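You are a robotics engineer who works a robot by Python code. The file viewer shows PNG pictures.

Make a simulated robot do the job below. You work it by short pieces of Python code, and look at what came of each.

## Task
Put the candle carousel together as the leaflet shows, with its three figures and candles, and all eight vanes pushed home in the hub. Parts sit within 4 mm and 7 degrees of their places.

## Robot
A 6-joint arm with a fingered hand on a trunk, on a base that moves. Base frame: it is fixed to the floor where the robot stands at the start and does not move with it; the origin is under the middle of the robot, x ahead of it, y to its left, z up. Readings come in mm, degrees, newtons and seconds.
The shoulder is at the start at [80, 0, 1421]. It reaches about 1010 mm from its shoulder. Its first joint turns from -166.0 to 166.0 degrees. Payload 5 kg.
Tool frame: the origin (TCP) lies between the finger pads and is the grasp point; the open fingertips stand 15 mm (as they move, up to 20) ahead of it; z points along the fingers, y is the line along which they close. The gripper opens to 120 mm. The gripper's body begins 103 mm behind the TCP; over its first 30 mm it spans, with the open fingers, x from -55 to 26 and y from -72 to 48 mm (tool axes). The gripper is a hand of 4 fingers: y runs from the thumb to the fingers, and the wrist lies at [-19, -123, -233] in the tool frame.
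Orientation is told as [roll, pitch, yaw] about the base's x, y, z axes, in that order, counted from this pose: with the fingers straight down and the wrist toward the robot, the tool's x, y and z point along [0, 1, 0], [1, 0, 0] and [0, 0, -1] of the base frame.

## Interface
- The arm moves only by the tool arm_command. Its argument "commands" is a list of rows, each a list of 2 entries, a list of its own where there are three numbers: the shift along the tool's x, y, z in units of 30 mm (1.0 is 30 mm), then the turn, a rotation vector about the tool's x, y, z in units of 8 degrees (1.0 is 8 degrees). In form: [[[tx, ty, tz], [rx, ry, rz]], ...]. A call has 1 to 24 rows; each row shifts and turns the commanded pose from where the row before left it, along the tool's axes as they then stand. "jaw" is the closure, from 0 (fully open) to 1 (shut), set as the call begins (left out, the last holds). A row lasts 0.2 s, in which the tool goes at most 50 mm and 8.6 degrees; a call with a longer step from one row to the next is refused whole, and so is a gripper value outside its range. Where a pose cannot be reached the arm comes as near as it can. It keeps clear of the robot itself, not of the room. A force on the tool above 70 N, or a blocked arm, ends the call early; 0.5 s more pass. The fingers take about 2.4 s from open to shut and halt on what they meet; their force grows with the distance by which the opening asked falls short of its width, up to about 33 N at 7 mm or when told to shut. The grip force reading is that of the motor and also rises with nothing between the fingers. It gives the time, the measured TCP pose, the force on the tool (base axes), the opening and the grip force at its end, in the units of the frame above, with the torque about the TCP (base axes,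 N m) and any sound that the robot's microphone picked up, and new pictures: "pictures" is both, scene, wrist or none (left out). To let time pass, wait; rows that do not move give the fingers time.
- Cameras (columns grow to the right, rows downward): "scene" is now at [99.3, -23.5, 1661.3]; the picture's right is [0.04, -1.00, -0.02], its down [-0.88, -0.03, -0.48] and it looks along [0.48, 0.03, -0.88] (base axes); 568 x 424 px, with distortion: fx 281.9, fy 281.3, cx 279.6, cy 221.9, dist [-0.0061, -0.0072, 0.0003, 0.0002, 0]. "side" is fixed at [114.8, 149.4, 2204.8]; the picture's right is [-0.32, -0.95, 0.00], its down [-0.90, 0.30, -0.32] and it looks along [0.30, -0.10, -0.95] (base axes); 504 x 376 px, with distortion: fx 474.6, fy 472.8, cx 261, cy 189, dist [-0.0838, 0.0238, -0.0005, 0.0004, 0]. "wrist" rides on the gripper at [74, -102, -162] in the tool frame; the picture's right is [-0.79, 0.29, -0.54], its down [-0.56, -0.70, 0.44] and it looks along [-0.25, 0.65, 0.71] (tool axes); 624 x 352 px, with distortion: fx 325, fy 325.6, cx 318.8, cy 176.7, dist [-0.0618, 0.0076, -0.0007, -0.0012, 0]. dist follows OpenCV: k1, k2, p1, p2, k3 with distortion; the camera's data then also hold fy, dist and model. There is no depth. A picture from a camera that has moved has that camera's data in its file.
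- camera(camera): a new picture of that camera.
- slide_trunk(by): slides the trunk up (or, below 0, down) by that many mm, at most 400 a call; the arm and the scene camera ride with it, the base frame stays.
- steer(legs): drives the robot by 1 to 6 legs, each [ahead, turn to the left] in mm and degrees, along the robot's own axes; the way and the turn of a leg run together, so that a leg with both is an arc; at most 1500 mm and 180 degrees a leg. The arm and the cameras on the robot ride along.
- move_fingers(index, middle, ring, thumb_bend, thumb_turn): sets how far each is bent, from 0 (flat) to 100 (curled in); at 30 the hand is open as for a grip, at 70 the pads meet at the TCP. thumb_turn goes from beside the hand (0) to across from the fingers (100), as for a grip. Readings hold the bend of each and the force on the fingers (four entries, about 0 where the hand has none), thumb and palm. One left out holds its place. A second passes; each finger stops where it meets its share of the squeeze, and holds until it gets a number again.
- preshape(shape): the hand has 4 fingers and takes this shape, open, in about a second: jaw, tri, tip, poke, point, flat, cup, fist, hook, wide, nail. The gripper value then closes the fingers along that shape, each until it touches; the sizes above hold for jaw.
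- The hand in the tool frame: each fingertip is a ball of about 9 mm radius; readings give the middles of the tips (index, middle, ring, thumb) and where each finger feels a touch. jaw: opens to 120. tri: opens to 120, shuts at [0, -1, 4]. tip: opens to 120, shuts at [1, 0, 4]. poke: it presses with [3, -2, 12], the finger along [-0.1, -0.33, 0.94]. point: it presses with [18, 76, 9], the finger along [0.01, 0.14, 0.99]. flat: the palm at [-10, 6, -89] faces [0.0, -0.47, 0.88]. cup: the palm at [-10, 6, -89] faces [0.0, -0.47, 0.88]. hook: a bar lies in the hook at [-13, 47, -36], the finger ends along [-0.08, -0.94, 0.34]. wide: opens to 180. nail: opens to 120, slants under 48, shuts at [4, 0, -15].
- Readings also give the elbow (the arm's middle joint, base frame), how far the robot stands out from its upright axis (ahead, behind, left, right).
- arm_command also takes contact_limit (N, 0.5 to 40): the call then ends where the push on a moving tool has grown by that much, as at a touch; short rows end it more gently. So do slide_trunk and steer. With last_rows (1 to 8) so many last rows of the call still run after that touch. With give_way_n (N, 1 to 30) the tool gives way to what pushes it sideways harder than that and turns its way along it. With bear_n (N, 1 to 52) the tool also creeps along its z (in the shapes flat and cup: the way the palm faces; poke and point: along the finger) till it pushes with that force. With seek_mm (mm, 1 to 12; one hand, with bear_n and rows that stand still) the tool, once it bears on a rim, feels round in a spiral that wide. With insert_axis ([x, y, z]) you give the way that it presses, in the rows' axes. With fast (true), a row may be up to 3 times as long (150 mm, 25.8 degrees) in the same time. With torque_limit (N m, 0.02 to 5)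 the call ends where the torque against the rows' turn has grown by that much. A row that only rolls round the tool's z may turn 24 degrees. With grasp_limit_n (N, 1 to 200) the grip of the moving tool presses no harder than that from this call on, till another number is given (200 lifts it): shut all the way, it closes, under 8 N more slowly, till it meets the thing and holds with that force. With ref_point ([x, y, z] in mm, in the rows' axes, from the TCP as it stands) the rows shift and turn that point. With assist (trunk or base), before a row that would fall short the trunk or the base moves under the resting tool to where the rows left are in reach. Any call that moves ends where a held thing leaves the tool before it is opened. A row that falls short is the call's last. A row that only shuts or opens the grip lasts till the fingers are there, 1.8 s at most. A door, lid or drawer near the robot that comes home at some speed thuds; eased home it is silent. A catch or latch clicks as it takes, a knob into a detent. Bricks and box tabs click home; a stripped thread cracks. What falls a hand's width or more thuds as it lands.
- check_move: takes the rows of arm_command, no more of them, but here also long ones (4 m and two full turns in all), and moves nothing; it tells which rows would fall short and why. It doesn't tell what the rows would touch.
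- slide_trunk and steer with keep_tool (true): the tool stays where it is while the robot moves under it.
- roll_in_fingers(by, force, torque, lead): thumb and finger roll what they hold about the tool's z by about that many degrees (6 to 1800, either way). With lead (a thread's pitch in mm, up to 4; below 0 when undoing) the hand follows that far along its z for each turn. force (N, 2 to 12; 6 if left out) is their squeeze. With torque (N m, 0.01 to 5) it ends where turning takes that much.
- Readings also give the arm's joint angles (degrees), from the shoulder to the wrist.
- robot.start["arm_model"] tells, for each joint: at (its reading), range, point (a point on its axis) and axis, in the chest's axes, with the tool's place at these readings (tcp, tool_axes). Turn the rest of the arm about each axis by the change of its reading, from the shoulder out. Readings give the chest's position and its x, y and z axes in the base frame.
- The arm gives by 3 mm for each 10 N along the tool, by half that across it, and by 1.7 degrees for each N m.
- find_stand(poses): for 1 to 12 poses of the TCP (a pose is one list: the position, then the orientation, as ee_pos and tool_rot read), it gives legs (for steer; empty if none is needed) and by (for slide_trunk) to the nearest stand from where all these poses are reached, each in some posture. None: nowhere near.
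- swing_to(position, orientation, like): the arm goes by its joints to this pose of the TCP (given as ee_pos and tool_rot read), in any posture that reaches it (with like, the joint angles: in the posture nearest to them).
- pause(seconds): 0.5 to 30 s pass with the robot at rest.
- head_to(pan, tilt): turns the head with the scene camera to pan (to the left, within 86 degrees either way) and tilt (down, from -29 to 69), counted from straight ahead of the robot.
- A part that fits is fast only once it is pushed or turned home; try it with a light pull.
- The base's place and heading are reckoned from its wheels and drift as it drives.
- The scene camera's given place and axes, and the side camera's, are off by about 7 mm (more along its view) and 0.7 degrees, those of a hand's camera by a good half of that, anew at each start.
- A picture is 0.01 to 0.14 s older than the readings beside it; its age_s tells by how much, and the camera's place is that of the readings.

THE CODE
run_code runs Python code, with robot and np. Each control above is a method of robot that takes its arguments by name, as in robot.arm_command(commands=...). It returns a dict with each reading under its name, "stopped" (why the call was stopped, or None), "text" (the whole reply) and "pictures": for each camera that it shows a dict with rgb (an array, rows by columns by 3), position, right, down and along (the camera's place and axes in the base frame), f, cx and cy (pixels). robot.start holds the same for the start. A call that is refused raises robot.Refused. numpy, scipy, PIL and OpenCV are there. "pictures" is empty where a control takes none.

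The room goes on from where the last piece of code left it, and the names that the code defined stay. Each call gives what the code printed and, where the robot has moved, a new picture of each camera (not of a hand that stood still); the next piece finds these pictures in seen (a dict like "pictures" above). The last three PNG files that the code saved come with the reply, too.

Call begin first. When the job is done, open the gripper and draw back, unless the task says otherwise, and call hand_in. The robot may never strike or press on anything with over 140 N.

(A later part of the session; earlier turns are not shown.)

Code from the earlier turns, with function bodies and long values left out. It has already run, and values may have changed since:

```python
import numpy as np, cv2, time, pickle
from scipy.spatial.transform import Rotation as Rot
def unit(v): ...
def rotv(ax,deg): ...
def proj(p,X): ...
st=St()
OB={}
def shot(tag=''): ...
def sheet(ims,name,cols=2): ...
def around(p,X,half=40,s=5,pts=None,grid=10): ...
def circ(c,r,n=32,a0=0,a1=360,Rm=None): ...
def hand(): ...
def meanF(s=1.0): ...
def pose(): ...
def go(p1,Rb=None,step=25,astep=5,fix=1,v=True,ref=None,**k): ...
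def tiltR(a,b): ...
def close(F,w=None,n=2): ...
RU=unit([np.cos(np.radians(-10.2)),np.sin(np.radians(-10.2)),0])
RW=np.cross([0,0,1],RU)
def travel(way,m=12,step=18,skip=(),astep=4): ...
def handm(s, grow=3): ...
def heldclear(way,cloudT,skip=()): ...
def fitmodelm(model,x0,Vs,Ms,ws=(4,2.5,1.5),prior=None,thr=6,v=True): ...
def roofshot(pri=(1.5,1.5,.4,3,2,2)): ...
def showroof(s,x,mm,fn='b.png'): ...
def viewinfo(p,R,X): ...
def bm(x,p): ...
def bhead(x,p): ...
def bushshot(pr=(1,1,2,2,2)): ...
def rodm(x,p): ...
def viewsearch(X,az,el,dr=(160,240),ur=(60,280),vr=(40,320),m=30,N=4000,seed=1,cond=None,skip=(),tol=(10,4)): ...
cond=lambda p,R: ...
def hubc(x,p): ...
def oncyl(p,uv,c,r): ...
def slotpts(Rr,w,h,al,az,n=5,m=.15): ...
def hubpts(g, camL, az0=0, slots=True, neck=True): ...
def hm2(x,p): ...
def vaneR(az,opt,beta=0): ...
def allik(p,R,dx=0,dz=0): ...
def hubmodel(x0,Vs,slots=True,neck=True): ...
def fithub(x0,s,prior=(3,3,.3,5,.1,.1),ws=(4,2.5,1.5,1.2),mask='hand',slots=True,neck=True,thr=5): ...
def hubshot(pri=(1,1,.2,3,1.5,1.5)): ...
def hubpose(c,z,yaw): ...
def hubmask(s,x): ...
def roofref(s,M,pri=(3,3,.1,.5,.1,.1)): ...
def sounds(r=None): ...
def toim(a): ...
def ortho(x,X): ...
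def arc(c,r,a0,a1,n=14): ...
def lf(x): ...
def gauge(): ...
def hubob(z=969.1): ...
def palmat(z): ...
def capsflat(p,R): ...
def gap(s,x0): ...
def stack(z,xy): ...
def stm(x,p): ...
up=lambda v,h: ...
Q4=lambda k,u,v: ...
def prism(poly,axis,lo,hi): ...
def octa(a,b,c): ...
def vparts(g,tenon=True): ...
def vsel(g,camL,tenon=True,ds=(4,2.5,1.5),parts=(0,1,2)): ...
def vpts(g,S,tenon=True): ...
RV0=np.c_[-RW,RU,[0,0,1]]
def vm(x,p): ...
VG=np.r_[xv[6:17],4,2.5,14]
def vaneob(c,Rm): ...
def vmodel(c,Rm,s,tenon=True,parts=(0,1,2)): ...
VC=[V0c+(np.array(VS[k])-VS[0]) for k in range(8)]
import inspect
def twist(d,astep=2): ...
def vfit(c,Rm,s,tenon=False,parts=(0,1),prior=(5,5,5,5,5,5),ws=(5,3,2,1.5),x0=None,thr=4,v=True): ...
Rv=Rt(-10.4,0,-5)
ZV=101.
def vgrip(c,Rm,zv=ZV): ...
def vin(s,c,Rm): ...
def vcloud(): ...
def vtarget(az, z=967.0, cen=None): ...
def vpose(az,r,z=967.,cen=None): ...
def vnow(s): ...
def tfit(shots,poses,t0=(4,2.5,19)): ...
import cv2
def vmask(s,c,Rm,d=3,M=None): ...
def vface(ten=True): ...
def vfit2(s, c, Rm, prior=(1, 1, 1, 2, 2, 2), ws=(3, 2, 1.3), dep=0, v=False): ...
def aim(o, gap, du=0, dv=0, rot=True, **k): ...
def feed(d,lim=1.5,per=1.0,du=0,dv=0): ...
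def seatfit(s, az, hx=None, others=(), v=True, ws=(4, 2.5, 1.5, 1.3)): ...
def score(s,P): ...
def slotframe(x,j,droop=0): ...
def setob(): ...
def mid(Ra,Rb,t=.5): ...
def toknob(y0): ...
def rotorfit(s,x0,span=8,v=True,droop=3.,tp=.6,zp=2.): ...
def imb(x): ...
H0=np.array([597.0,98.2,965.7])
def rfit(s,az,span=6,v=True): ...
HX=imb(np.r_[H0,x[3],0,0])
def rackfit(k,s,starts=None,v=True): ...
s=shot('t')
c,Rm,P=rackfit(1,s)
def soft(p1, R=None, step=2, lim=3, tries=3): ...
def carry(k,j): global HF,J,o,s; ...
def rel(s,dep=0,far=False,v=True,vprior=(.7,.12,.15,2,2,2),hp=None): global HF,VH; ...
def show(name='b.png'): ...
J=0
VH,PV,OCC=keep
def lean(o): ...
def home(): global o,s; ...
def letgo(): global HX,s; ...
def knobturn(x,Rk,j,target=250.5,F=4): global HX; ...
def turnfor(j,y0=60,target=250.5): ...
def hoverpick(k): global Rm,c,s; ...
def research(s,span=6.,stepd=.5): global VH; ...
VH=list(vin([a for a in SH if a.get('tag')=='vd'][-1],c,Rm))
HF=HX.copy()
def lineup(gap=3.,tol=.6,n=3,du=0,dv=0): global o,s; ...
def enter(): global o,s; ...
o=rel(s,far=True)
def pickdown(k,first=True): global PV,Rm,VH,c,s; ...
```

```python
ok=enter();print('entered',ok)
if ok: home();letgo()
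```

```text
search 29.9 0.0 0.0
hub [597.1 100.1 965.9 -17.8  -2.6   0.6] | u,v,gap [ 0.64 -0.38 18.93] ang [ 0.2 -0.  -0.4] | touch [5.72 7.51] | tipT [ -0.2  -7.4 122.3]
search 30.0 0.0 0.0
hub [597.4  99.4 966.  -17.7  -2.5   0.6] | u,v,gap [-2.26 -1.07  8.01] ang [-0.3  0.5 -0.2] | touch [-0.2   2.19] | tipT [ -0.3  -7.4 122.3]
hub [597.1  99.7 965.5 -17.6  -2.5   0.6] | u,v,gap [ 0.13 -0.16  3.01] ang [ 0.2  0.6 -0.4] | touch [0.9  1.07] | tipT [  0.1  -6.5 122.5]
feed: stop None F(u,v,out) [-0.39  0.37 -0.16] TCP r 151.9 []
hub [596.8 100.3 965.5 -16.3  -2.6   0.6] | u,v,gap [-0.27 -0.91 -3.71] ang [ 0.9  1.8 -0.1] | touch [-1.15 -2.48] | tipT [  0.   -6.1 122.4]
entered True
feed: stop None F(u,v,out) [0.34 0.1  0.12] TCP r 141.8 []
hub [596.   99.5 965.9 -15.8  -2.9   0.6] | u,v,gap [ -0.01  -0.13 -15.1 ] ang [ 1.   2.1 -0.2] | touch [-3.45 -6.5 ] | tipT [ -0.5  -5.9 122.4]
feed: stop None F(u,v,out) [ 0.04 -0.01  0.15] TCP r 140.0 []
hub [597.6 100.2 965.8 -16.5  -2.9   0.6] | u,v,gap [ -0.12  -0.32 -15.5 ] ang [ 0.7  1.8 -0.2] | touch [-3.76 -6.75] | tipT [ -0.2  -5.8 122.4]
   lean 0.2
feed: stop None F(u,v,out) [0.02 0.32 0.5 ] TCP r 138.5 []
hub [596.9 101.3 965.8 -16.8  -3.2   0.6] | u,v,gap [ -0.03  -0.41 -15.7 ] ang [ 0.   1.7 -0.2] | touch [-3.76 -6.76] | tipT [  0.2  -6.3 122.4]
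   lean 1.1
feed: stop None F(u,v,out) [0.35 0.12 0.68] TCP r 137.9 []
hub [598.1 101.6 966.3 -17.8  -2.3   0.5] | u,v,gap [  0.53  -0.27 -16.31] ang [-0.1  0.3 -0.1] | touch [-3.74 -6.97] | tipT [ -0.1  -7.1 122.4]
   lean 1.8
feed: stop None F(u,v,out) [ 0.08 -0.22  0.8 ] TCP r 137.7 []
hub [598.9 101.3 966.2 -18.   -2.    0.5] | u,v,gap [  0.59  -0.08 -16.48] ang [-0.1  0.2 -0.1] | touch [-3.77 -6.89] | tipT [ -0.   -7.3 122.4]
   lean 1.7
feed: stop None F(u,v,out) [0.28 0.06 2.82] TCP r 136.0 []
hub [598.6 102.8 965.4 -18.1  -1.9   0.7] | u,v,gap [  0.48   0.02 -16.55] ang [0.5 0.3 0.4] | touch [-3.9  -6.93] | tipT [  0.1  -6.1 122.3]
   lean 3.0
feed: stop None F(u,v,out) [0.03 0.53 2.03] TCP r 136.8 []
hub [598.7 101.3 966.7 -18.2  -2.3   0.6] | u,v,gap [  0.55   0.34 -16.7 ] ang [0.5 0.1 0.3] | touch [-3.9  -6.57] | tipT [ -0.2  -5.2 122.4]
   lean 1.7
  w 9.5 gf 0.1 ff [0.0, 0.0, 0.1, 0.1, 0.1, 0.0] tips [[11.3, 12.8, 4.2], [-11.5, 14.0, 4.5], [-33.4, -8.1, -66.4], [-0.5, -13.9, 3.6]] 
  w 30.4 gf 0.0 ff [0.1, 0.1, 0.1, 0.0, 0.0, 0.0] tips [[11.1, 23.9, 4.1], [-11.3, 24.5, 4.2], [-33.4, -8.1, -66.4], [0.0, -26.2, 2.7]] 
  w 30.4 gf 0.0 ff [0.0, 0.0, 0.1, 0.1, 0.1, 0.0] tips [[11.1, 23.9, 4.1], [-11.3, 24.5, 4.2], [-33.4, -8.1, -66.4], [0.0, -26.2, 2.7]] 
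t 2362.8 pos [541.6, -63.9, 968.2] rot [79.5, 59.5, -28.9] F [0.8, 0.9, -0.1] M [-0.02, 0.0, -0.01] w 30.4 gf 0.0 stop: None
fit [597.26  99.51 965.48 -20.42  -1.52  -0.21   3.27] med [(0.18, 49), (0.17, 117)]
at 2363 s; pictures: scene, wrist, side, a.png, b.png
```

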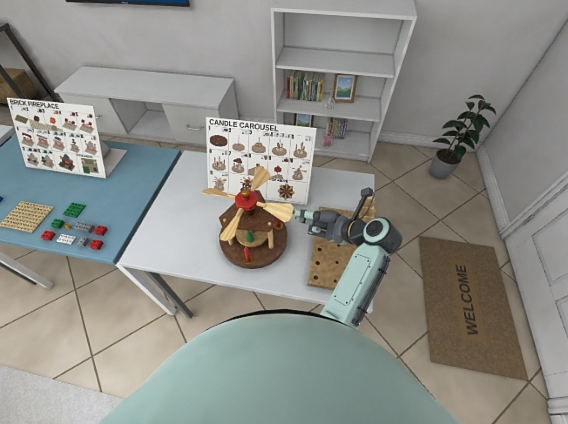

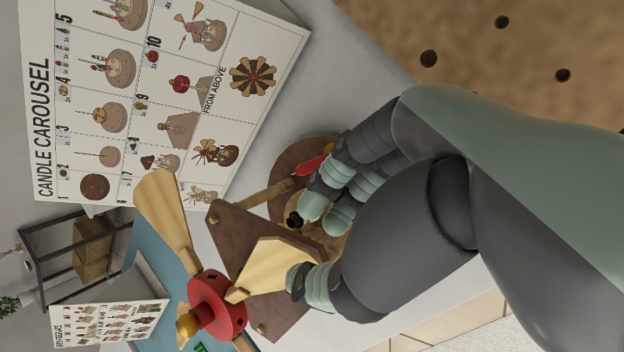

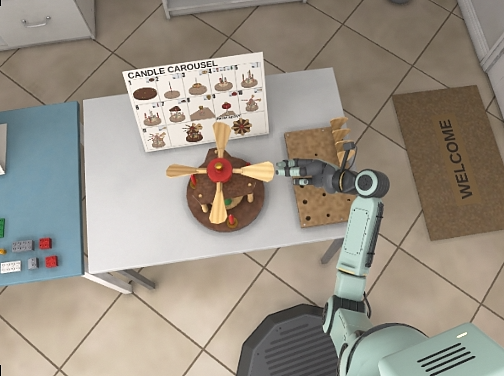

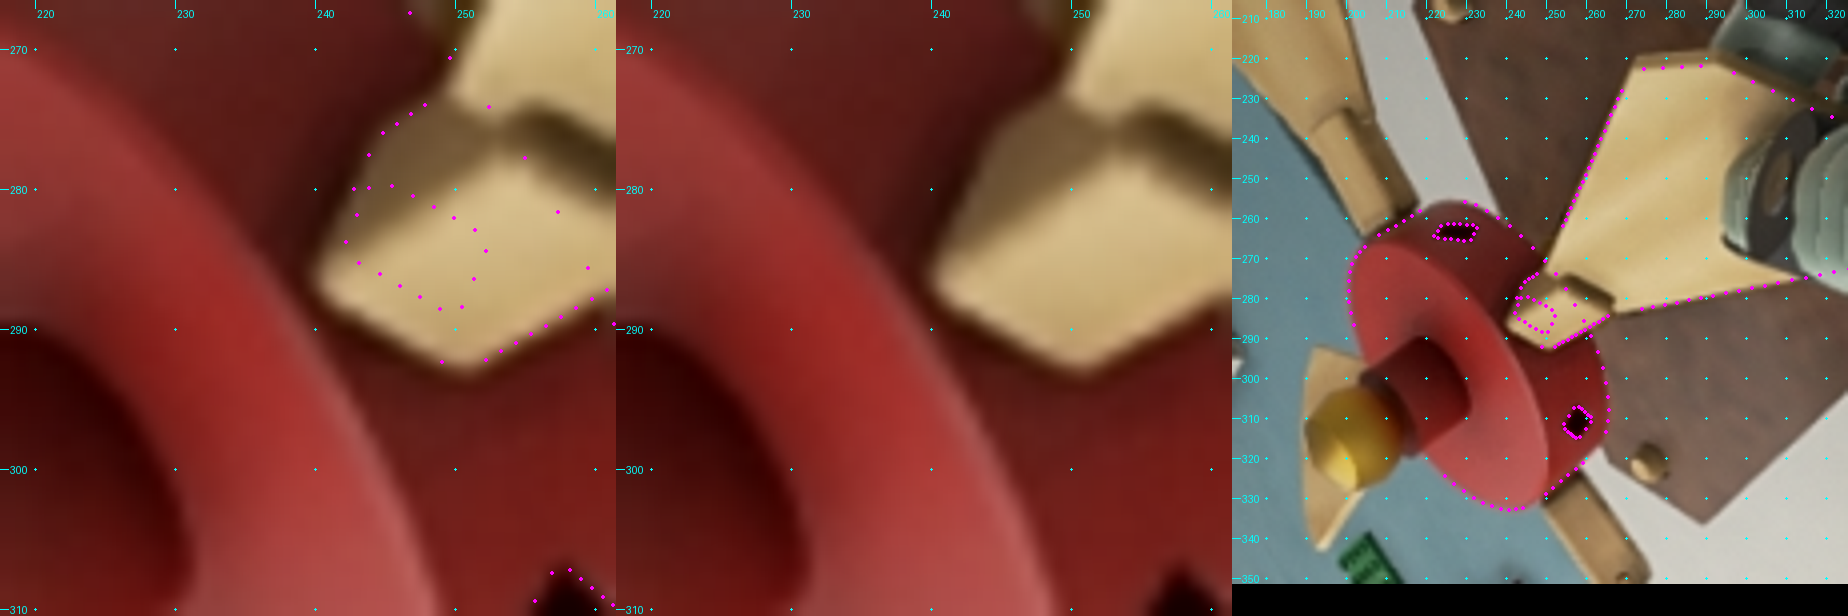

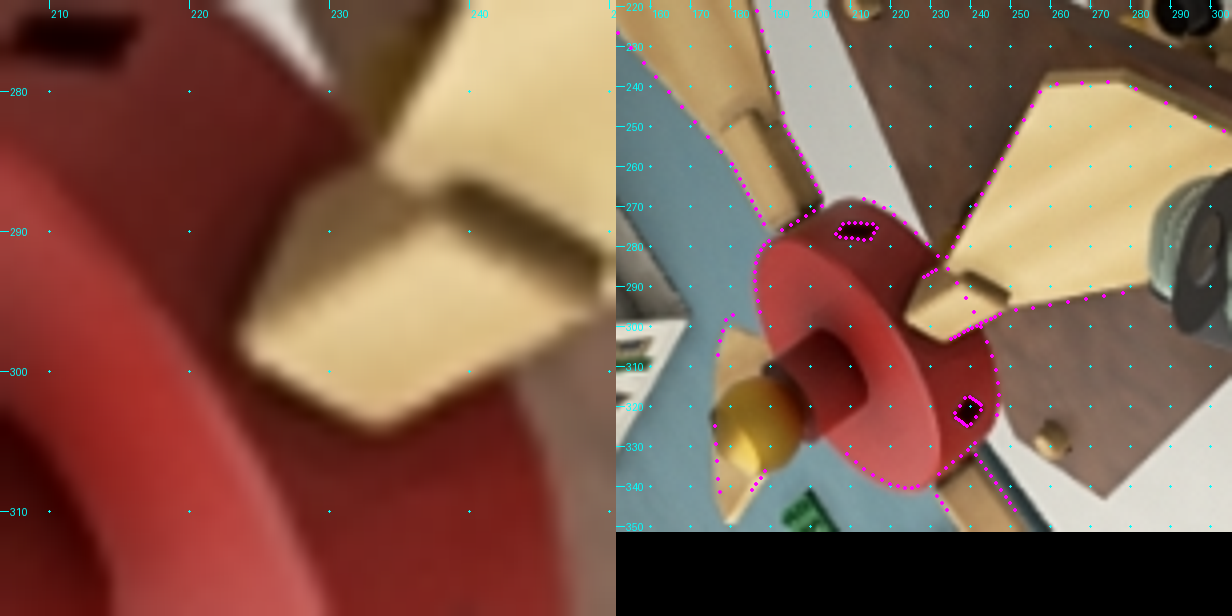

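```python
def gapfit(s,x,j,v=True):
    # slide vane j along its own axis (and let it tilt) to fit the picture
    c0,R0_=slotframe(x,j,3);cam=R0_.T@(s['position']-c0);S=vsel(VG,cam,True,ds=(3,1.5,3),parts=(0,1));X,T=vpts(VG,S)
    H=handm(s)>0;hm=np.zeros((352,624),np.uint8);Xh=np.vstack([circ([0,0,dz],r,24)[0] for dz,r in((-10,35),(10,35))])@tiltR(x[4],x[5]).T+x[:3];cv2.fillConvexPoly(hm,cv2.convexHull(np.round(proj(s,Xh)).astype(np.int32)),1)
    uv=proj(s,X@R0_.T+c0);k=(uv[:,0]>4)&(uv[:,0]<619)&(uv[:,1]>4)&(uv[:,1]<347);u=np.clip(uv.astype(int),0,[623,351]);k&=H[u[:,1],u[:,0]]&((hm[u[:,1],u[:,0]]==0)|(X[:,2]>20))&(X[:,2]>3)
    X,T=X[k],T[k];piv=np.array([0,0,-8.])
    def m(y,p):
        Rn=R0_@Rot.from_rotvec(y[1:4],degrees=True).as_matrix();return (X-piv+[0,0,y[0]])@Rn.T+c0+R0_@piv,T@Rn.T
    y=fitmodelm(m,[1,0,0,0],[s],[H.astype(np.uint8)],ws=(5,3,2,1.3),prior=(5,1,1,1),thr=4,v=False)
    if v: print('vane',j,'out by %.1f'%y[0],'tilts',np.round(y[1:],1),'n',len(X),'tip pts',int((X[:,2]>100).sum()))
    return y,m(y,s)[0]
x,P=rotorfit(s,imb(np.r_[H0,HX[3],0,0]),span=3,zp=1,tp=.7)
y,P0=gapfit(s,x,0)
sheet([around(s,slotframe(x,0)[0],22,16),around(s,slotframe(x,0)[0]+slotframe(x,0)[1][:,2]*55,70,5,pts=P0)],'b.png',2)
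```

```text
fit [596.26  97.53 966.68 -19.82  -0.79  -0.17   3.46] med [(0.25, 57), (0.25, 128)]
vane 0 out by 0.9 tilts [-0.4  0.1 -1.3] n 102 tip pts 23
at 2363 s; pictures: b.png
```

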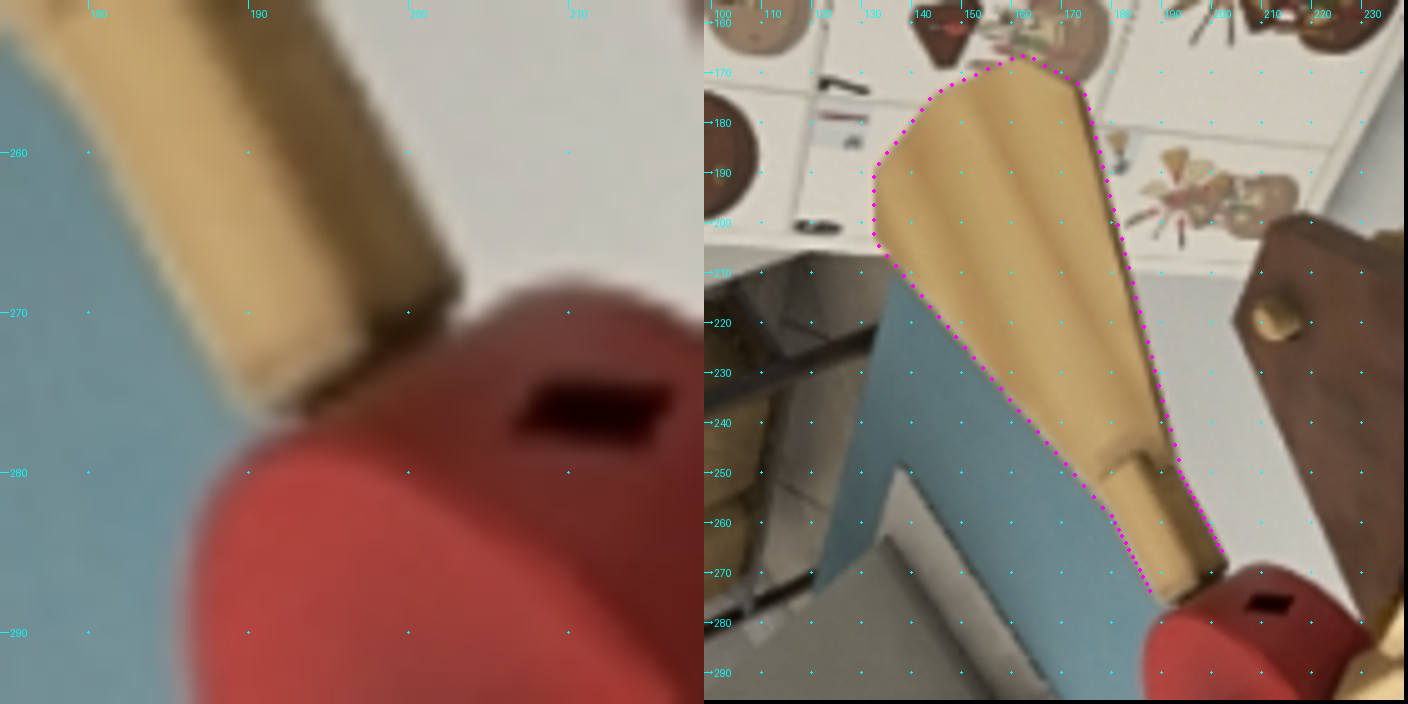

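```python
turnfor(7,y0=35)
print('slot faces',(HX[3]+315)%360)
assert 245<(HX[3]+315)%360<256
hoverpick(4)
```

```text
[538.98 -76.92 975.35] [ 79.49  59.38 -28.88] clear (20.5, 'f1', 'rv6') ikerr 0.0 jump 1 [ 32.19  11.81   0.   101.45  52.5  -96.62  75.06]
[ 538.03  -79.77 1029.35] [ 63.09  43.04 -26.61] clear (25.9, 'f1', 'rv6') ikerr 0.0 jump 4 [  30.4    19.07    0.    106.24   48.17 -106.09   60.78]
[ 590.  -40. 1058.] [ 0.05 -2.86 18.09] clear (44.4, 'f1', 'rv6') ikerr 0.0 jump 5 [   9.41   27.25    0.    114.12   17.45 -104.33  -18.31]
t 2375.5 pos [589.4, -40.8, 1058.5] rot [-0.1, -2.9, 18.3] F [0.7, 0.4, -0.1] M [0.04, 0.02, 0.04] w 30.4 gf 0.1 stop: None
  w 34.2 gf 0.1 ff [0.0, 0.0, 0.0, 0.0, 0.0, 0.1] tips [[1.0, 27.2, 4.9], [-11.9, -3.8, -56.3], [-33.6, -7.2, -64.7], [0.3, -28.4, 2.8]] 
[ 597.   97. 1050.] [ 0.05 -2.86 33.09] clear (38.5, 'f0', 'hub') ikerr 0.0 jump 3 [  -1.62   27.47    0.    112.53   20.44 -103.32  -20.75]
t 2383.6 pos [594.5, 96.7, 1051.0] rot [-0.4, -2.8, 33.3] F [-0.6, 0.1, 0.2] M [-0.01, 0.05, 0.02] w 34.2 gf 0.1 stop: None
fit [597.03  99.62 965.71 -19.23  -0.29   0.23   2.8 ] med [(0.21, 40), (0.25, 136)]
  w 27.0 gf 0.1 ff [0.0, 0.0, 0.1, 0.1, 0.1, 0.0] tips [[1.4, 22.0, 5.0], [-10.6, -3.4, -55.6], [-33.6, -7.2, -64.7], [0.2, -23.2, 2.8]] 
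  w 19.2 gf 4.2 ff [2.5, 0.1, 0.1, 0.0, 2.5, 0.1] tips [[0.9, 18.3, 4.3], [-11.3, -4.6, -59.3], [-33.2, -8.1, -69.7], [-0.3, -19.8, 3.1]] [[1.8, 9.9, 4.5], None, None, [-1.2, -12.4, 4.5]]
  w 18.2 gf 4.1 ff [3.6, 0.0, 0.0, 0.1, 3.7, 0.0] tips [[1.6, 17.6, 5.4], [-11.4, -4.6, -64.9], [-33.4, -7.4, -72.6], [-0.3, -19.8, 3.1]] [[2.4, 10.4, 5.7], None, None, [-1.0, -12.4, 4.4]]
fit [597.87  99.42 965.71 -16.4   -0.05   0.3    3.  ] med [(0.16, 38), (0.25, 116)]
turn -48.10235306617261
t 2396.5 pos [596.5, 100.2, 1001.0] rot [0.1, -3.0, 9.3] F [0.3, -0.2, -0.6] M [-0.01, 0.01, -0.03] w 18.2 gf 4.4 stop: None
fit [595.82  99.78 965.72 -41.55  -0.14  -0.     2.96] med [(0.14, 37), (0.23, 109)]
  w 18.2 gf 4.4 ff [3.4, 0.1, 0.1, 0.0, 3.4, 0.0] tips [[1.8, 16.7, 4.3], [-11.4, -4.6, -64.9], [-32.8, -6.4, -74.4], [1.3, -19.8, 2.5]] [[3.2, 10.8, 4.7], None, None, [0.3, -11.8, 4.7]]
t 2400.6 pos [597.1, 99.9, 1001.1] rot [-0.2, -2.8, -14.6] F [0.0, -1.1, -0.5] M [-0.04, 0.0, 0.0] w 17.6 gf 3.8 stop: None
fit [596.77  99.5  965.71 -63.68  -0.48   0.16   2.8 ] med [(0.12, 38), (0.27, 112)]
  w 17.6 gf 3.8 ff [3.4, 0.1, 0.0, 0.0, 3.3, 0.0] tips [[1.8, 16.7, 4.3], [-11.4, -4.6, -64.9], [-32.8, -6.4, -74.4], [0.2, -20.4, 4.5]] [[2.2, 10.1, 5.1], None, None, [-0.1, -12.4, 3.7]]
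  w 33.4 gf 0.0 ff [0.0, 0.1, 0.0, 0.0, 0.0, 0.0] tips [[0.4, 26.8, 4.7], [-10.5, -4.5, -56.3], [-33.5, -8.7, -66.1], [0.0, -28.2, 3.6]] 
t 2406.6 pos [596.4, 100.7, 1051.2] rot [-0.2, -2.7, -14.7] F [0.2, -0.2, 0.6] M [0.01, 0.02, -0.05] w 33.4 gf 0.0 stop: None
fit [596.2   99.78 965.72 -64.32   0.01   0.03   2.25] med [(0.14, 42), (0.23, 133)]
slot faces 250.68399069167072
[ 590.  -40. 1055.] [  0.  -3. -10.] clear (43.7, 'th', 'hub') ikerr 0.0 jump 4 [   4.02   23.85    0.    120.37   -3.57 -103.76    3.31]
[ 578.75 -170.   1020.  ] [  0.   -5.  -10.4] clear (93.6, 'f0', 'rv0') ikerr 0.0 jump 3 [ 20.99  20.93   0.   116.22   7.59 -95.11  -7.53]
[ 567.51 -292.39  954.25] [  0.   -5.  -10.4] clear (63.4, 'f0', 'vane5') ikerr 0.0 jump 3 [ 34.88  21.56   0.   101.89  16.77 -83.98 -20.75]
t 2420.5 pos [566.7, -293.3, 955.9] rot [-0.1, -5.0, -10.2] F [-0.4, 0.0, -0.5] M [0.01, -0.02, -0.03] w 33.4 gf 0.0 stop: None
  w 14.8 gf 0.0 ff [0.1, 0.1, 0.0, 0.0, 0.1, 0.0] tips [[10.8, 15.1, 5.2], [-12.3, 14.8, 4.3], [-33.2, -8.3, -65.5], [0.4, -16.7, 3.3]] 
rack 4 score 24.4 off [-1.6  0.6 -0. ] top(RU,RW) [0.8 0.3] yaw -10.2
rack 4 score 26.9 off [-0.5  1.   0. ] top(RU,RW) [2.1 0.6] yaw -10.2
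blade top in tool [ 2.39 -2.22 27.03]
at 2429 s; pictures: scene, wrist, side, b.png, a.png
```

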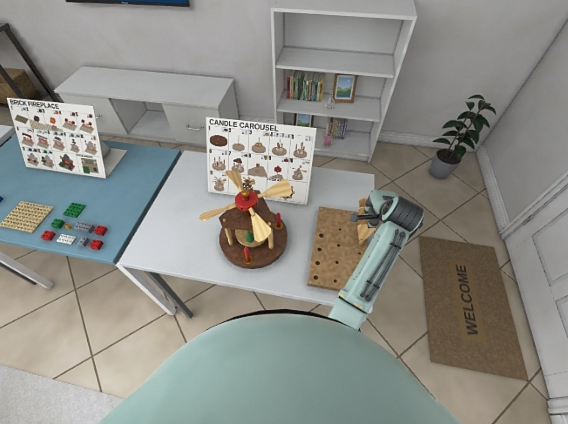

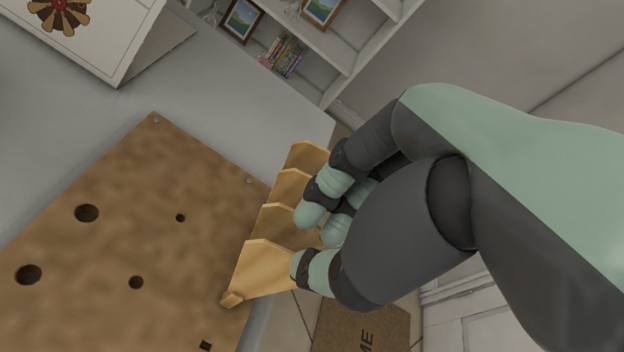

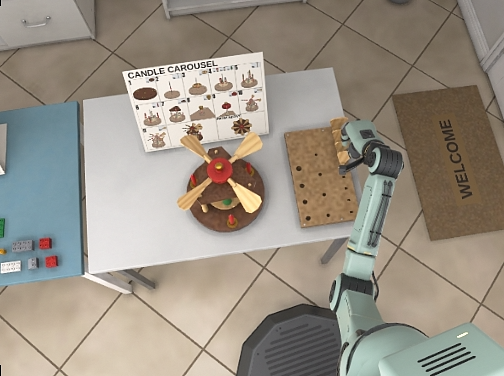

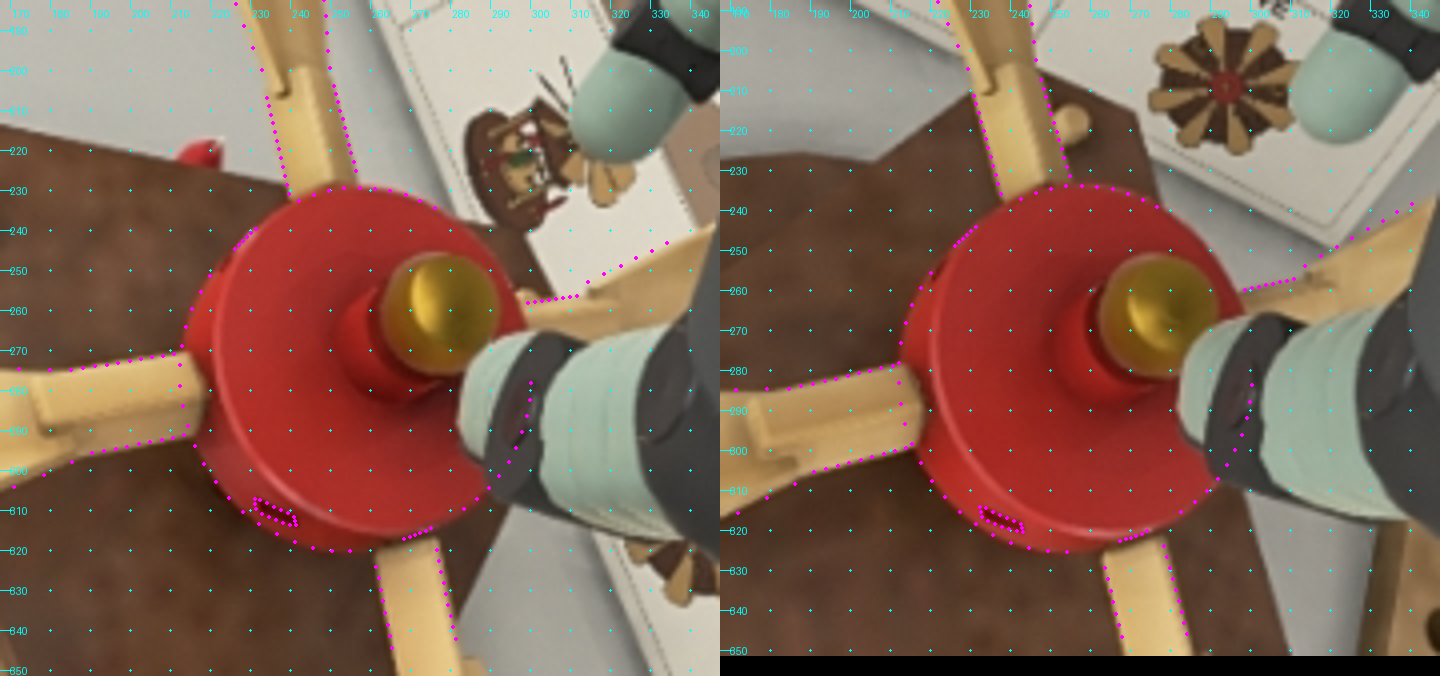

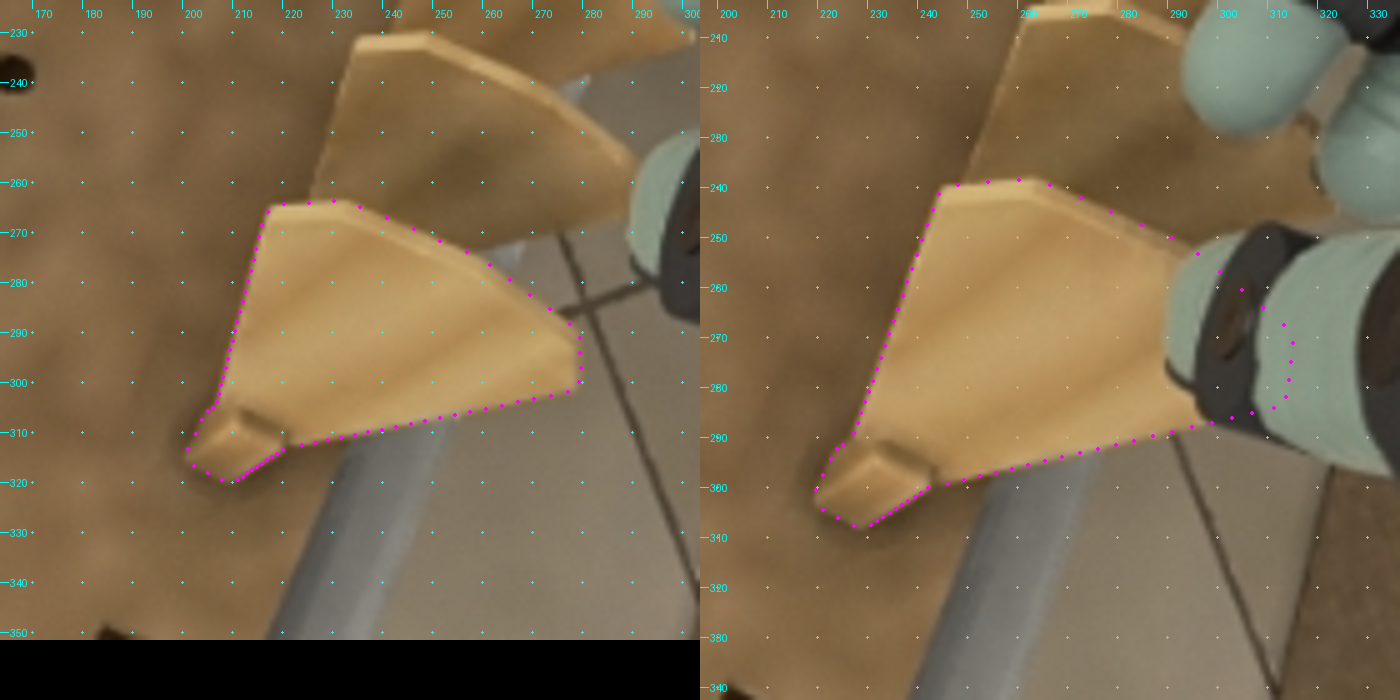

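```python
def carry(k,j):
    global J,HF,o,s
    J=j;p,R=pose();ax=unit(Rm[:,2]+np.array([0,0,1]))
    soft(p+ax*10,step=2.5,lim=4);soft(p+ax*32,step=4,lim=4)
    OB.pop('vane%d'%k,None);p,R=pose()
    c_,Rw=slotframe(HX,j);RA=Rw@VH[1].T;pA=c_+Rw[:,2]*(17+42)-RA@VH[0]
    w1=p+[0,0,55]-RU*10;w2=np.array([505,-205,982.])
    way=[(w1,R),(w2,mid(R,RA,.6)),(pA+Rw[:,2]*35,RA),(pA,RA)]
    hc=heldclear(way,vcloud());assert min(a[0] for a in hc)>18
    travel(way,step=14,astep=3);hand()
    HF=HX.copy();s=shot('far');research(s);o=rel(s,far=True)
pickdown(4);carry(4,7);show()
```

```text
to lean back by 5.4
  w 14.8 gf 0.0 ff [0.0, 0.1, 0.0, 0.0, 0.0, 0.1] tips [[10.8, 15.1, 5.2], [-12.3, 14.8, 4.3], [-33.2, -8.3, -65.5], [0.4, -16.7, 3.3]] 
rack 4 score 27.6 off [-2.4  2.6 -0. ] top(RU,RW) [-6.   2.1] yaw -9.8
blade at pinch in tool [ 2.15 -1.56  3.06]
  w 2.3 gf 12.1 ff [4.6, 4.4, 0.1, 0.0, 9.0, 0.1] tips [[11.2, 7.4, 4.8], [-11.6, 6.5, 4.1], [-33.1, -8.0, -71.7], [0.1, -9.5, 3.3]] [[11.1, 0.3, 4.1], [-12.5, 0.1, 3.9], None, [-0.2, -2.9, 3.1]]
  w 2.3 gf 11.2 ff [4.6, 4.4, 0.0, 0.0, 8.9, 0.0] tips [[11.2, 7.4, 4.8], [-11.6, 6.5, 4.1], [-32.5, -6.0, -78.1], [0.1, -9.5, 3.3]] [[10.7, 0.0, 4.1], [-11.6, 0.3, 3.8], None, [0.2, -3.5, 2.9]]
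[-0.04  0.05 -0.21]
rack 4 score 27.8 off [-2.7  0.8  0. ] top(RU,RW) [-7.3  1.1] yaw -10.2
pinch [-0.36 -1.27  3.32] tipT [ -0.89  -6.85 121.19]
held clear [(np.float64(43.5), 'vane5'), (np.float64(53.4), 'vane5'), (np.float64(55.3), 'roof'), (np.float64(38.0), 'hub')]
[ 551.17 -287.36  955.89] [ -0.02  -5.   -10.36] clear (54.6, 'f1', 'vane5') ikerr 0.0 jump 5 [ 33.03  19.5    0.   105.52  14.77 -85.2  -19.45]
[ 505. -205.  982.] [ 46.09  31.7  -32.78] clear (83.4, 'f1', 'vane5') ikerr 0.0 jump 6 [  40.56   21.64    0.    101.33   38.54 -108.14   35.74]
[ 520.61 -122.32  964.91] [ 85.55  60.05 -24.75] clear (112.2, 'f0', 'vane5') ikerr 0.0 jump 5 [ 38.96  12.2    0.    97.16  56.65 -98.49  70.32]
[532.19 -89.29 964.91] [ 85.55  60.05 -24.75] clear (94.9, 'f0', 'rv0') ikerr 0.0 jump 2 [ 34.75  10.7    0.    99.12  55.55 -95.44  72.92]
t 2460.8 pos [531.5, -91.8, 966.8] rot [85.4, 60.1, -24.6] F [0.4, 0.9, 0.4] M [0.0, 0.01, 0.0] w 2.3 gf 12.5 stop: None
  w 2.3 gf 12.5 ff [4.7, 4.3, 0.0, 0.1, 9.0, 0.1] tips [[10.8, 6.9, 4.8], [-12.5, 7.4, 3.8], [-32.8, -5.0, -77.8], [1.5, -9.6, 2.9]] [[10.5, 0.4, 3.9], [-12.4, 0.6, 2.5], None, [-0.8, -2.8, 2.6]]
search 29.9 -2.5 0.0
hub [597.2  99.6 966.1 -64.4  -0.1  -0.3] | u,v,gap [-0.73 -5.49 45.63] ang [-2.5 -0.2 -2.3] | touch [11.71 11.7 ] | tipT [ -1.  -11.5 120.9]
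at 2461 s; pictures: scene, wrist, side, a.png, b.png
```

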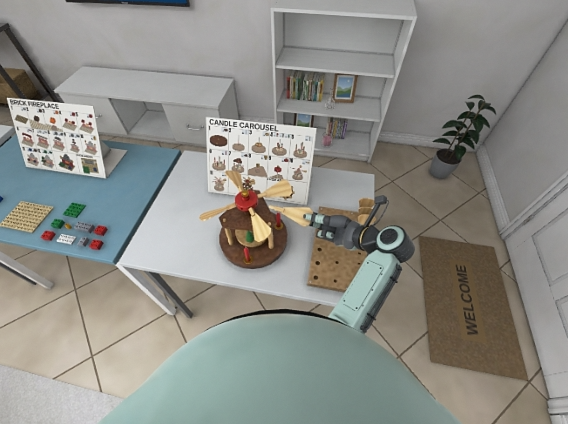

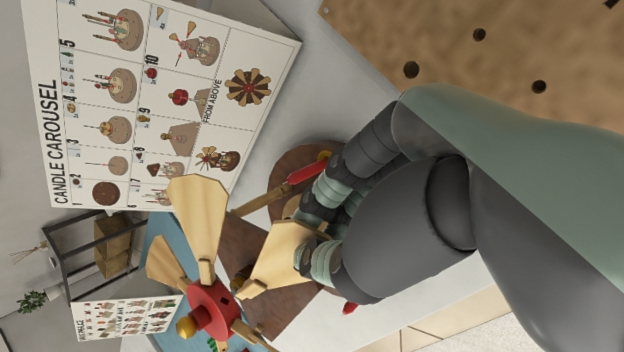

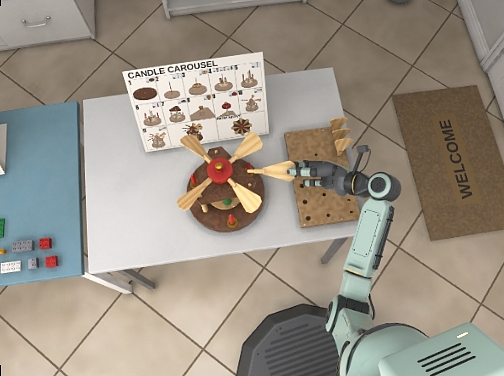

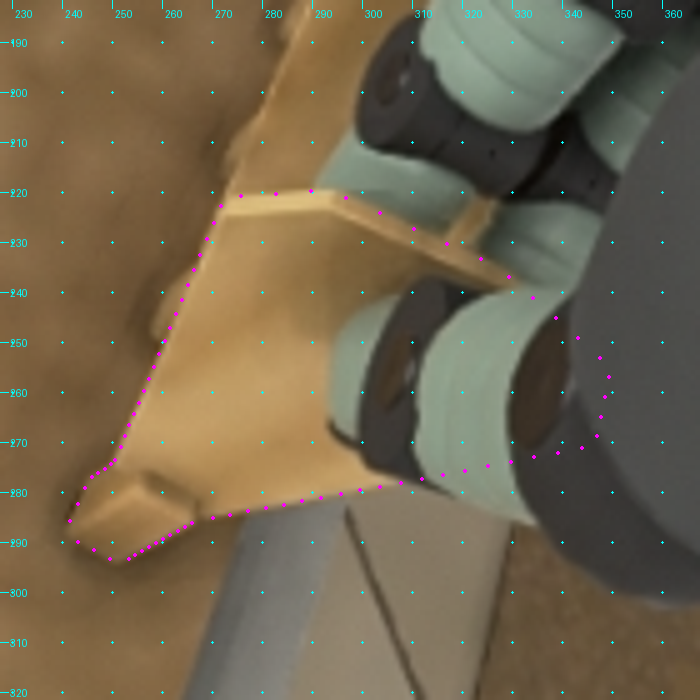

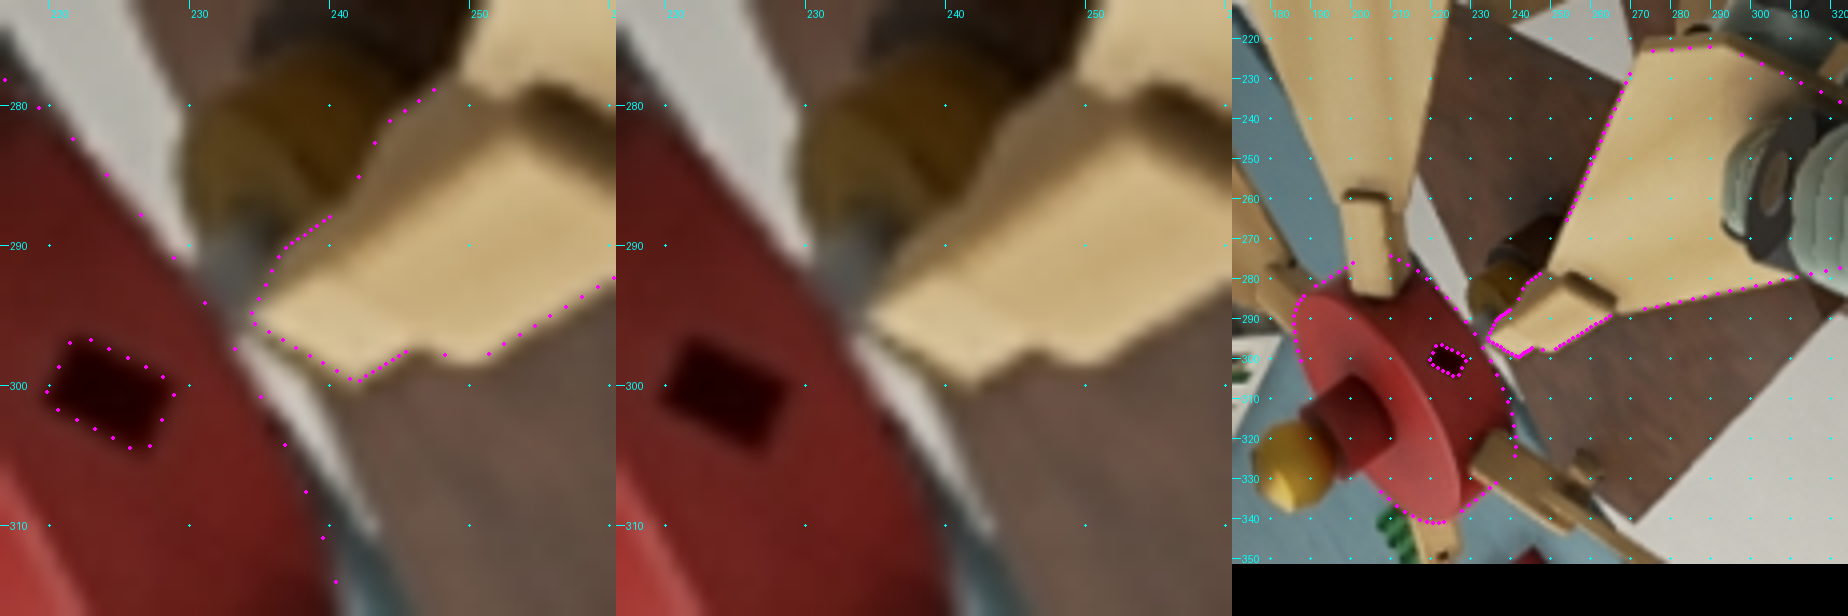

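```python
ok=enter();print('entered',ok)
if ok: home();letgo()
```

```text
search 29.4 0.5 1.0
hub [597.6 100.8 964.8 -64.2  -0.1  -0.3] | u,v,gap [-1.47  1.23 20.78] ang [0.8 1.4 3.4] | touch [ 3.5  10.46] | tipT [  0.4 -10.2 121. ]
search 29.3 0.5 0.0
hub [596.4 100.9 965.1 -55.3  -0.3  -0.4] | u,v,gap [ 3.38 -2.96  7.3 ] ang [ 4.1  7.5 -0.4] | touch [4.54 0.6 ] | tipT [  0.5 -10.  121. ]
hub [597.7 101.1 965.  -64.2  -0.1  -0.4] | u,v,gap [-3.63  0.77  4.38] ang [-0.1 -0.5 -0.4] | touch [-2.34  2.58] | tipT [ -0.   -9.9 121. ]
hub [596.7 100.8 964.7 -64.2  -0.   -0.3] | u,v,gap [-0.96 -0.46  2.23] ang [-0.5 -0.7 -0.6] | touch [-0.3   0.45] | tipT [ -0.2 -10.8 120.9]
hub [597.3 101.  964.5 -64.2   0.   -0.3] | u,v,gap [ 0.34 -0.31  2.69] ang [-0.5 -0.7 -0.6] | touch [1.14 0.79] | tipT [ -0.3 -10.8 120.9]
feed: stop None F(u,v,out) [ 0.07 -0.23 -0.02] TCP r 150.2 []
hub [596.8 101.2 965.2 -64.2  -0.1  -0.3] | u,v,gap [-1.36 -1.68 -3.45] ang [-0.4 -0.5  0.9] | touch [-2.38 -3.09] | tipT [ -0.2 -10.5 121. ]
entered False
at 2479 s; pictures: scene, wrist, side, b.png
```

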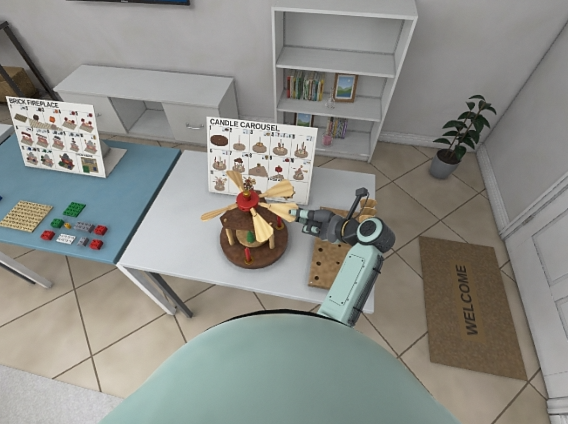

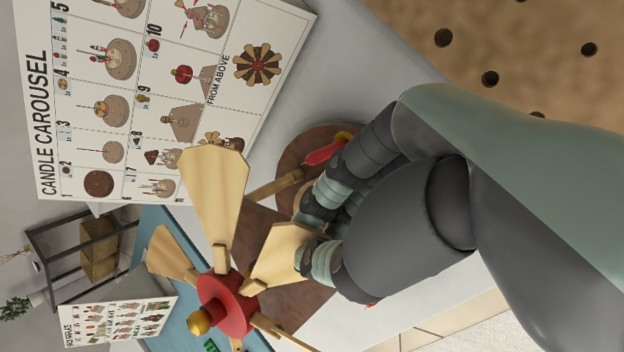

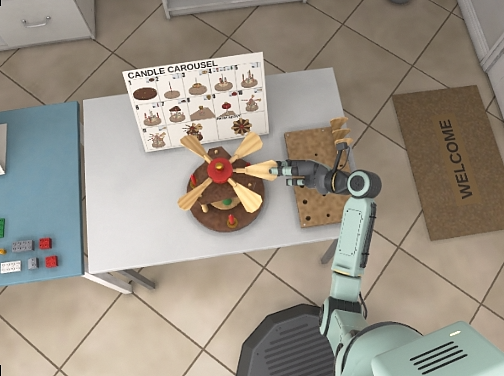

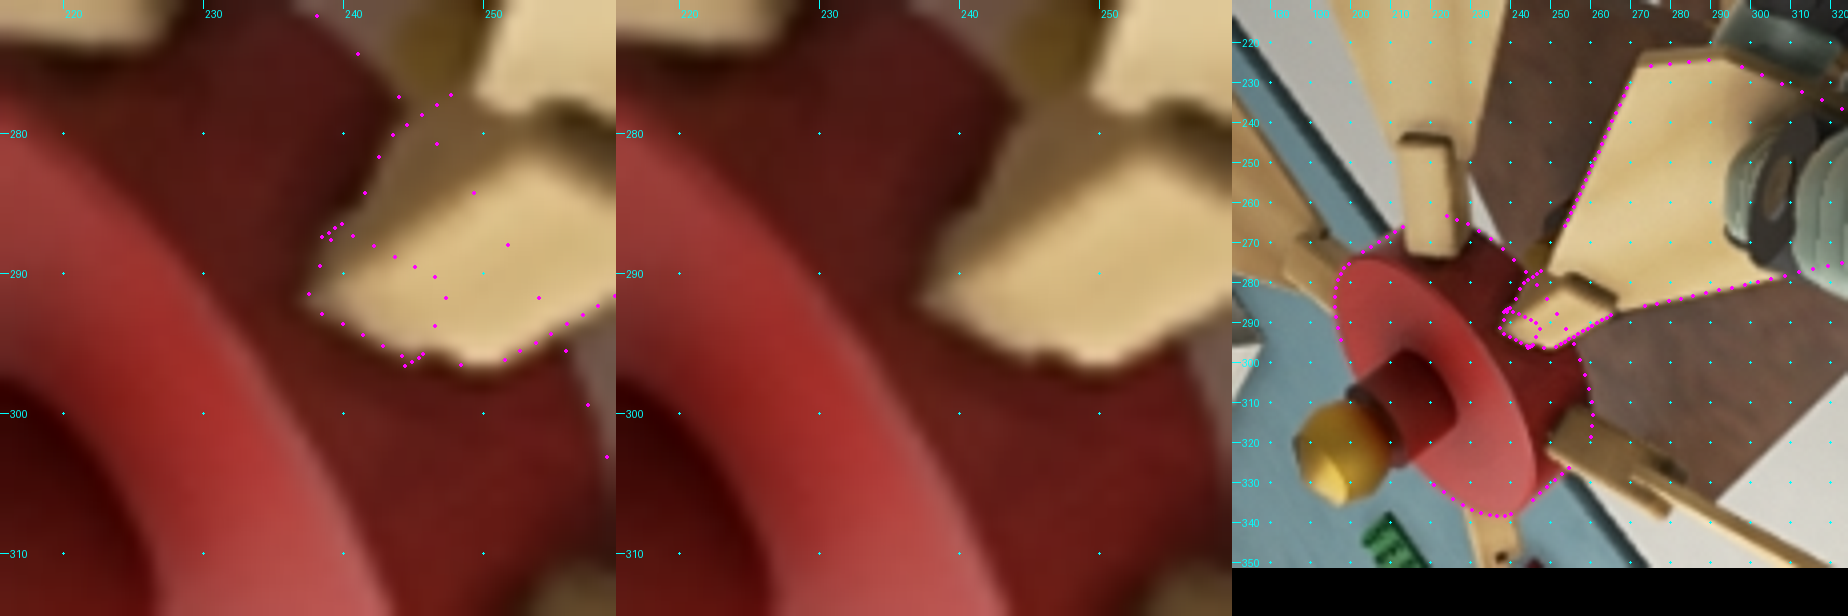

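```python
def home():
    global o,s
    nb=((J+1)%8) in OCC;hp=(1.,1.,.7,.05,.5,.5) if nb else (1.5,1.5,1,2,.7,.7)
    stp=feed(max(1,(6.9+o['e0'][1])/.41-1.5),lim=2,per=1.5);s=shot('t');o=rel(s,dep=17,hp=hp)
    assert o['e0'][1]<-5,'not in'
    for i in range(7):
        stp=feed(3 if i==0 else 1.5,lim=2,per=.75);s=shot('t');o=rel(s,dep=17,hp=hp);print('   lean %.1f'%lean(o))
        if st.f[2]>.9 or lean(o)>5.5: break
    assert o['e0'][1]<-6.0,'not home'
    show('a.png')
    for i in range(4):
        if lean(o)<2.4 and st.f[2]<.7: break
        feed(-np.clip(lean(o)-1.4,1,2.5),lim=5,per=.75);s=shot('t');o=rel(s,dep=17,hp=hp);print('   lean %.1f'%lean(o))
src=inspect.getsource(rel).replace("else (1,1,1,.7,.2,.2))","else ((.5,.5,.5,.03,.1,.1) if ((J+1)%8) in OCC else (1,1,1,.7,.2,.2)))");exec(src)
home();letgo()
```

```text
feed: stop None F(u,v,out) [0.33 0.15 0.32] TCP r 141.4 []
hub [597.8  99.9 965.8 -64.2   0.1  -0.4] | u,v,gap [ -1.17  -1.54 -13.14] ang [-0.5 -0.6  1.1] | touch [-5.09 -6.96] | tipT [ -0.3 -11.  120.9]
feed: stop None F(u,v,out) [ 0.09  0.35 -0.11] TCP r 140.9 []
hub [596.9 100.3 965.4 -64.2  -0.1  -0.2] | u,v,gap [ -0.3   -1.2  -14.26] ang [-0.5 -0.3  0.8] | touch [-4.46 -7.03] | tipT [  0.2 -10.5 121. ]
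   lean -0.7
feed: stop None F(u,v,out) [-0.14 -0.14  0.39] TCP r 137.8 []
hub [597.4 101.4 965.3 -64.2  -0.8  -0.1] | u,v,gap [ -0.15  -0.83 -15.47] ang [-1.  -0.2  0.7] | touch [-4.6  -6.97] | tipT [ -0.4 -10.2 121. ]
   lean 0.5
feed: stop None F(u,v,out) [0.3  0.11 0.09] TCP r 137.7 []
hub [597.3 101.8 965.1 -64.2  -0.8  -0.1] | u,v,gap [ -0.29  -0.96 -15.28] ang [-1.  -0.3  0.6] | touch [-4.71 -7.03] | tipT [ -0.5 -10.3 121. ]
   lean 0.9
feed: stop None F(u,v,out) [-0.04  0.21  0.85] TCP r 136.0 []
hub [599.1 104.  965.  -64.2  -0.8   0.1] | u,v,gap [ -0.61  -1.33 -14.79] ang [-1.2 -0.1  0.7] | touch [-4.82 -7.18] | tipT [ -0.3 -10.6 120.9]
   lean 3.6
   >> stopped in row 2: the force on the tool changed by as much as was asked; the commanded pose now lies on the row's line, as far along as the tool got
feed: stop stopped in row 2: the force on the tool changed by as much as was asked; the commanded pose now lies on the row's line, as far along as the tool got F(u,v,out) [-0.22  0.06  1.17] TCP r 135.8 []
hub [598.5 103.4 965.6 -64.2  -0.7  -0. ] | u,v,gap [  0.07  -1.28 -15.1 ] ang [-0.9  0.3  0.8] | touch [-4.18 -7.28] | tipT [  0.6 -10.1 121. ]
   lean 2.8
feed: stop None F(u,v,out) [0.09 0.12 0.26] TCP r 139.0 []
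hub [598.1 101.4 965.5 -64.2  -0.4  -0. ] | u,v,gap [ -0.29  -1.1  -14.98] ang [-0.9 -0.4  0.8] | touch [-4.62 -7.15] | tipT [ -0.6 -10.8 120.9]
   lean 0.8
  w 11.5 gf 0.0 ff [0.1, 0.0, 0.0, 0.0, 0.0, 0.0] tips [[11.2, 13.2, 5.4], [-11.9, 14.3, 4.0], [-32.3, -8.4, -65.9], [-0.1, -14.0, 3.0]] 
  w 32.2 gf 0.1 ff [0.0, 0.0, 0.1, 0.1, 0.1, 0.1] tips [[10.8, 22.8, 5.3], [-12.0, 24.4, 3.8], [-32.3, -8.4, -65.9], [-0.1, -25.3, 1.9]] 
  w 32.2 gf 0.1 ff [0.0, 0.0, 0.0, 0.0, 0.0, 0.0] tips [[10.8, 22.8, 5.3], [-12.0, 24.4, 3.8], [-32.3, -8.4, -65.9], [-0.1, -25.3, 1.9]] 
t 2512.4 pos [540.9, -64.7, 960.6] rot [81.6, 60.9, -27.9] F [1.1, -1.2, 0.2] M [-0.03, 0.03, 0.01] w 32.2 gf 0.1 stop: None
fit [596.86  96.42 966.58 -65.34   0.11  -1.02   3.6 ] med [(0.51, 10), (0.23, 160)]
at 2512 s; pictures: scene, wrist, side, a.png, b.png
```

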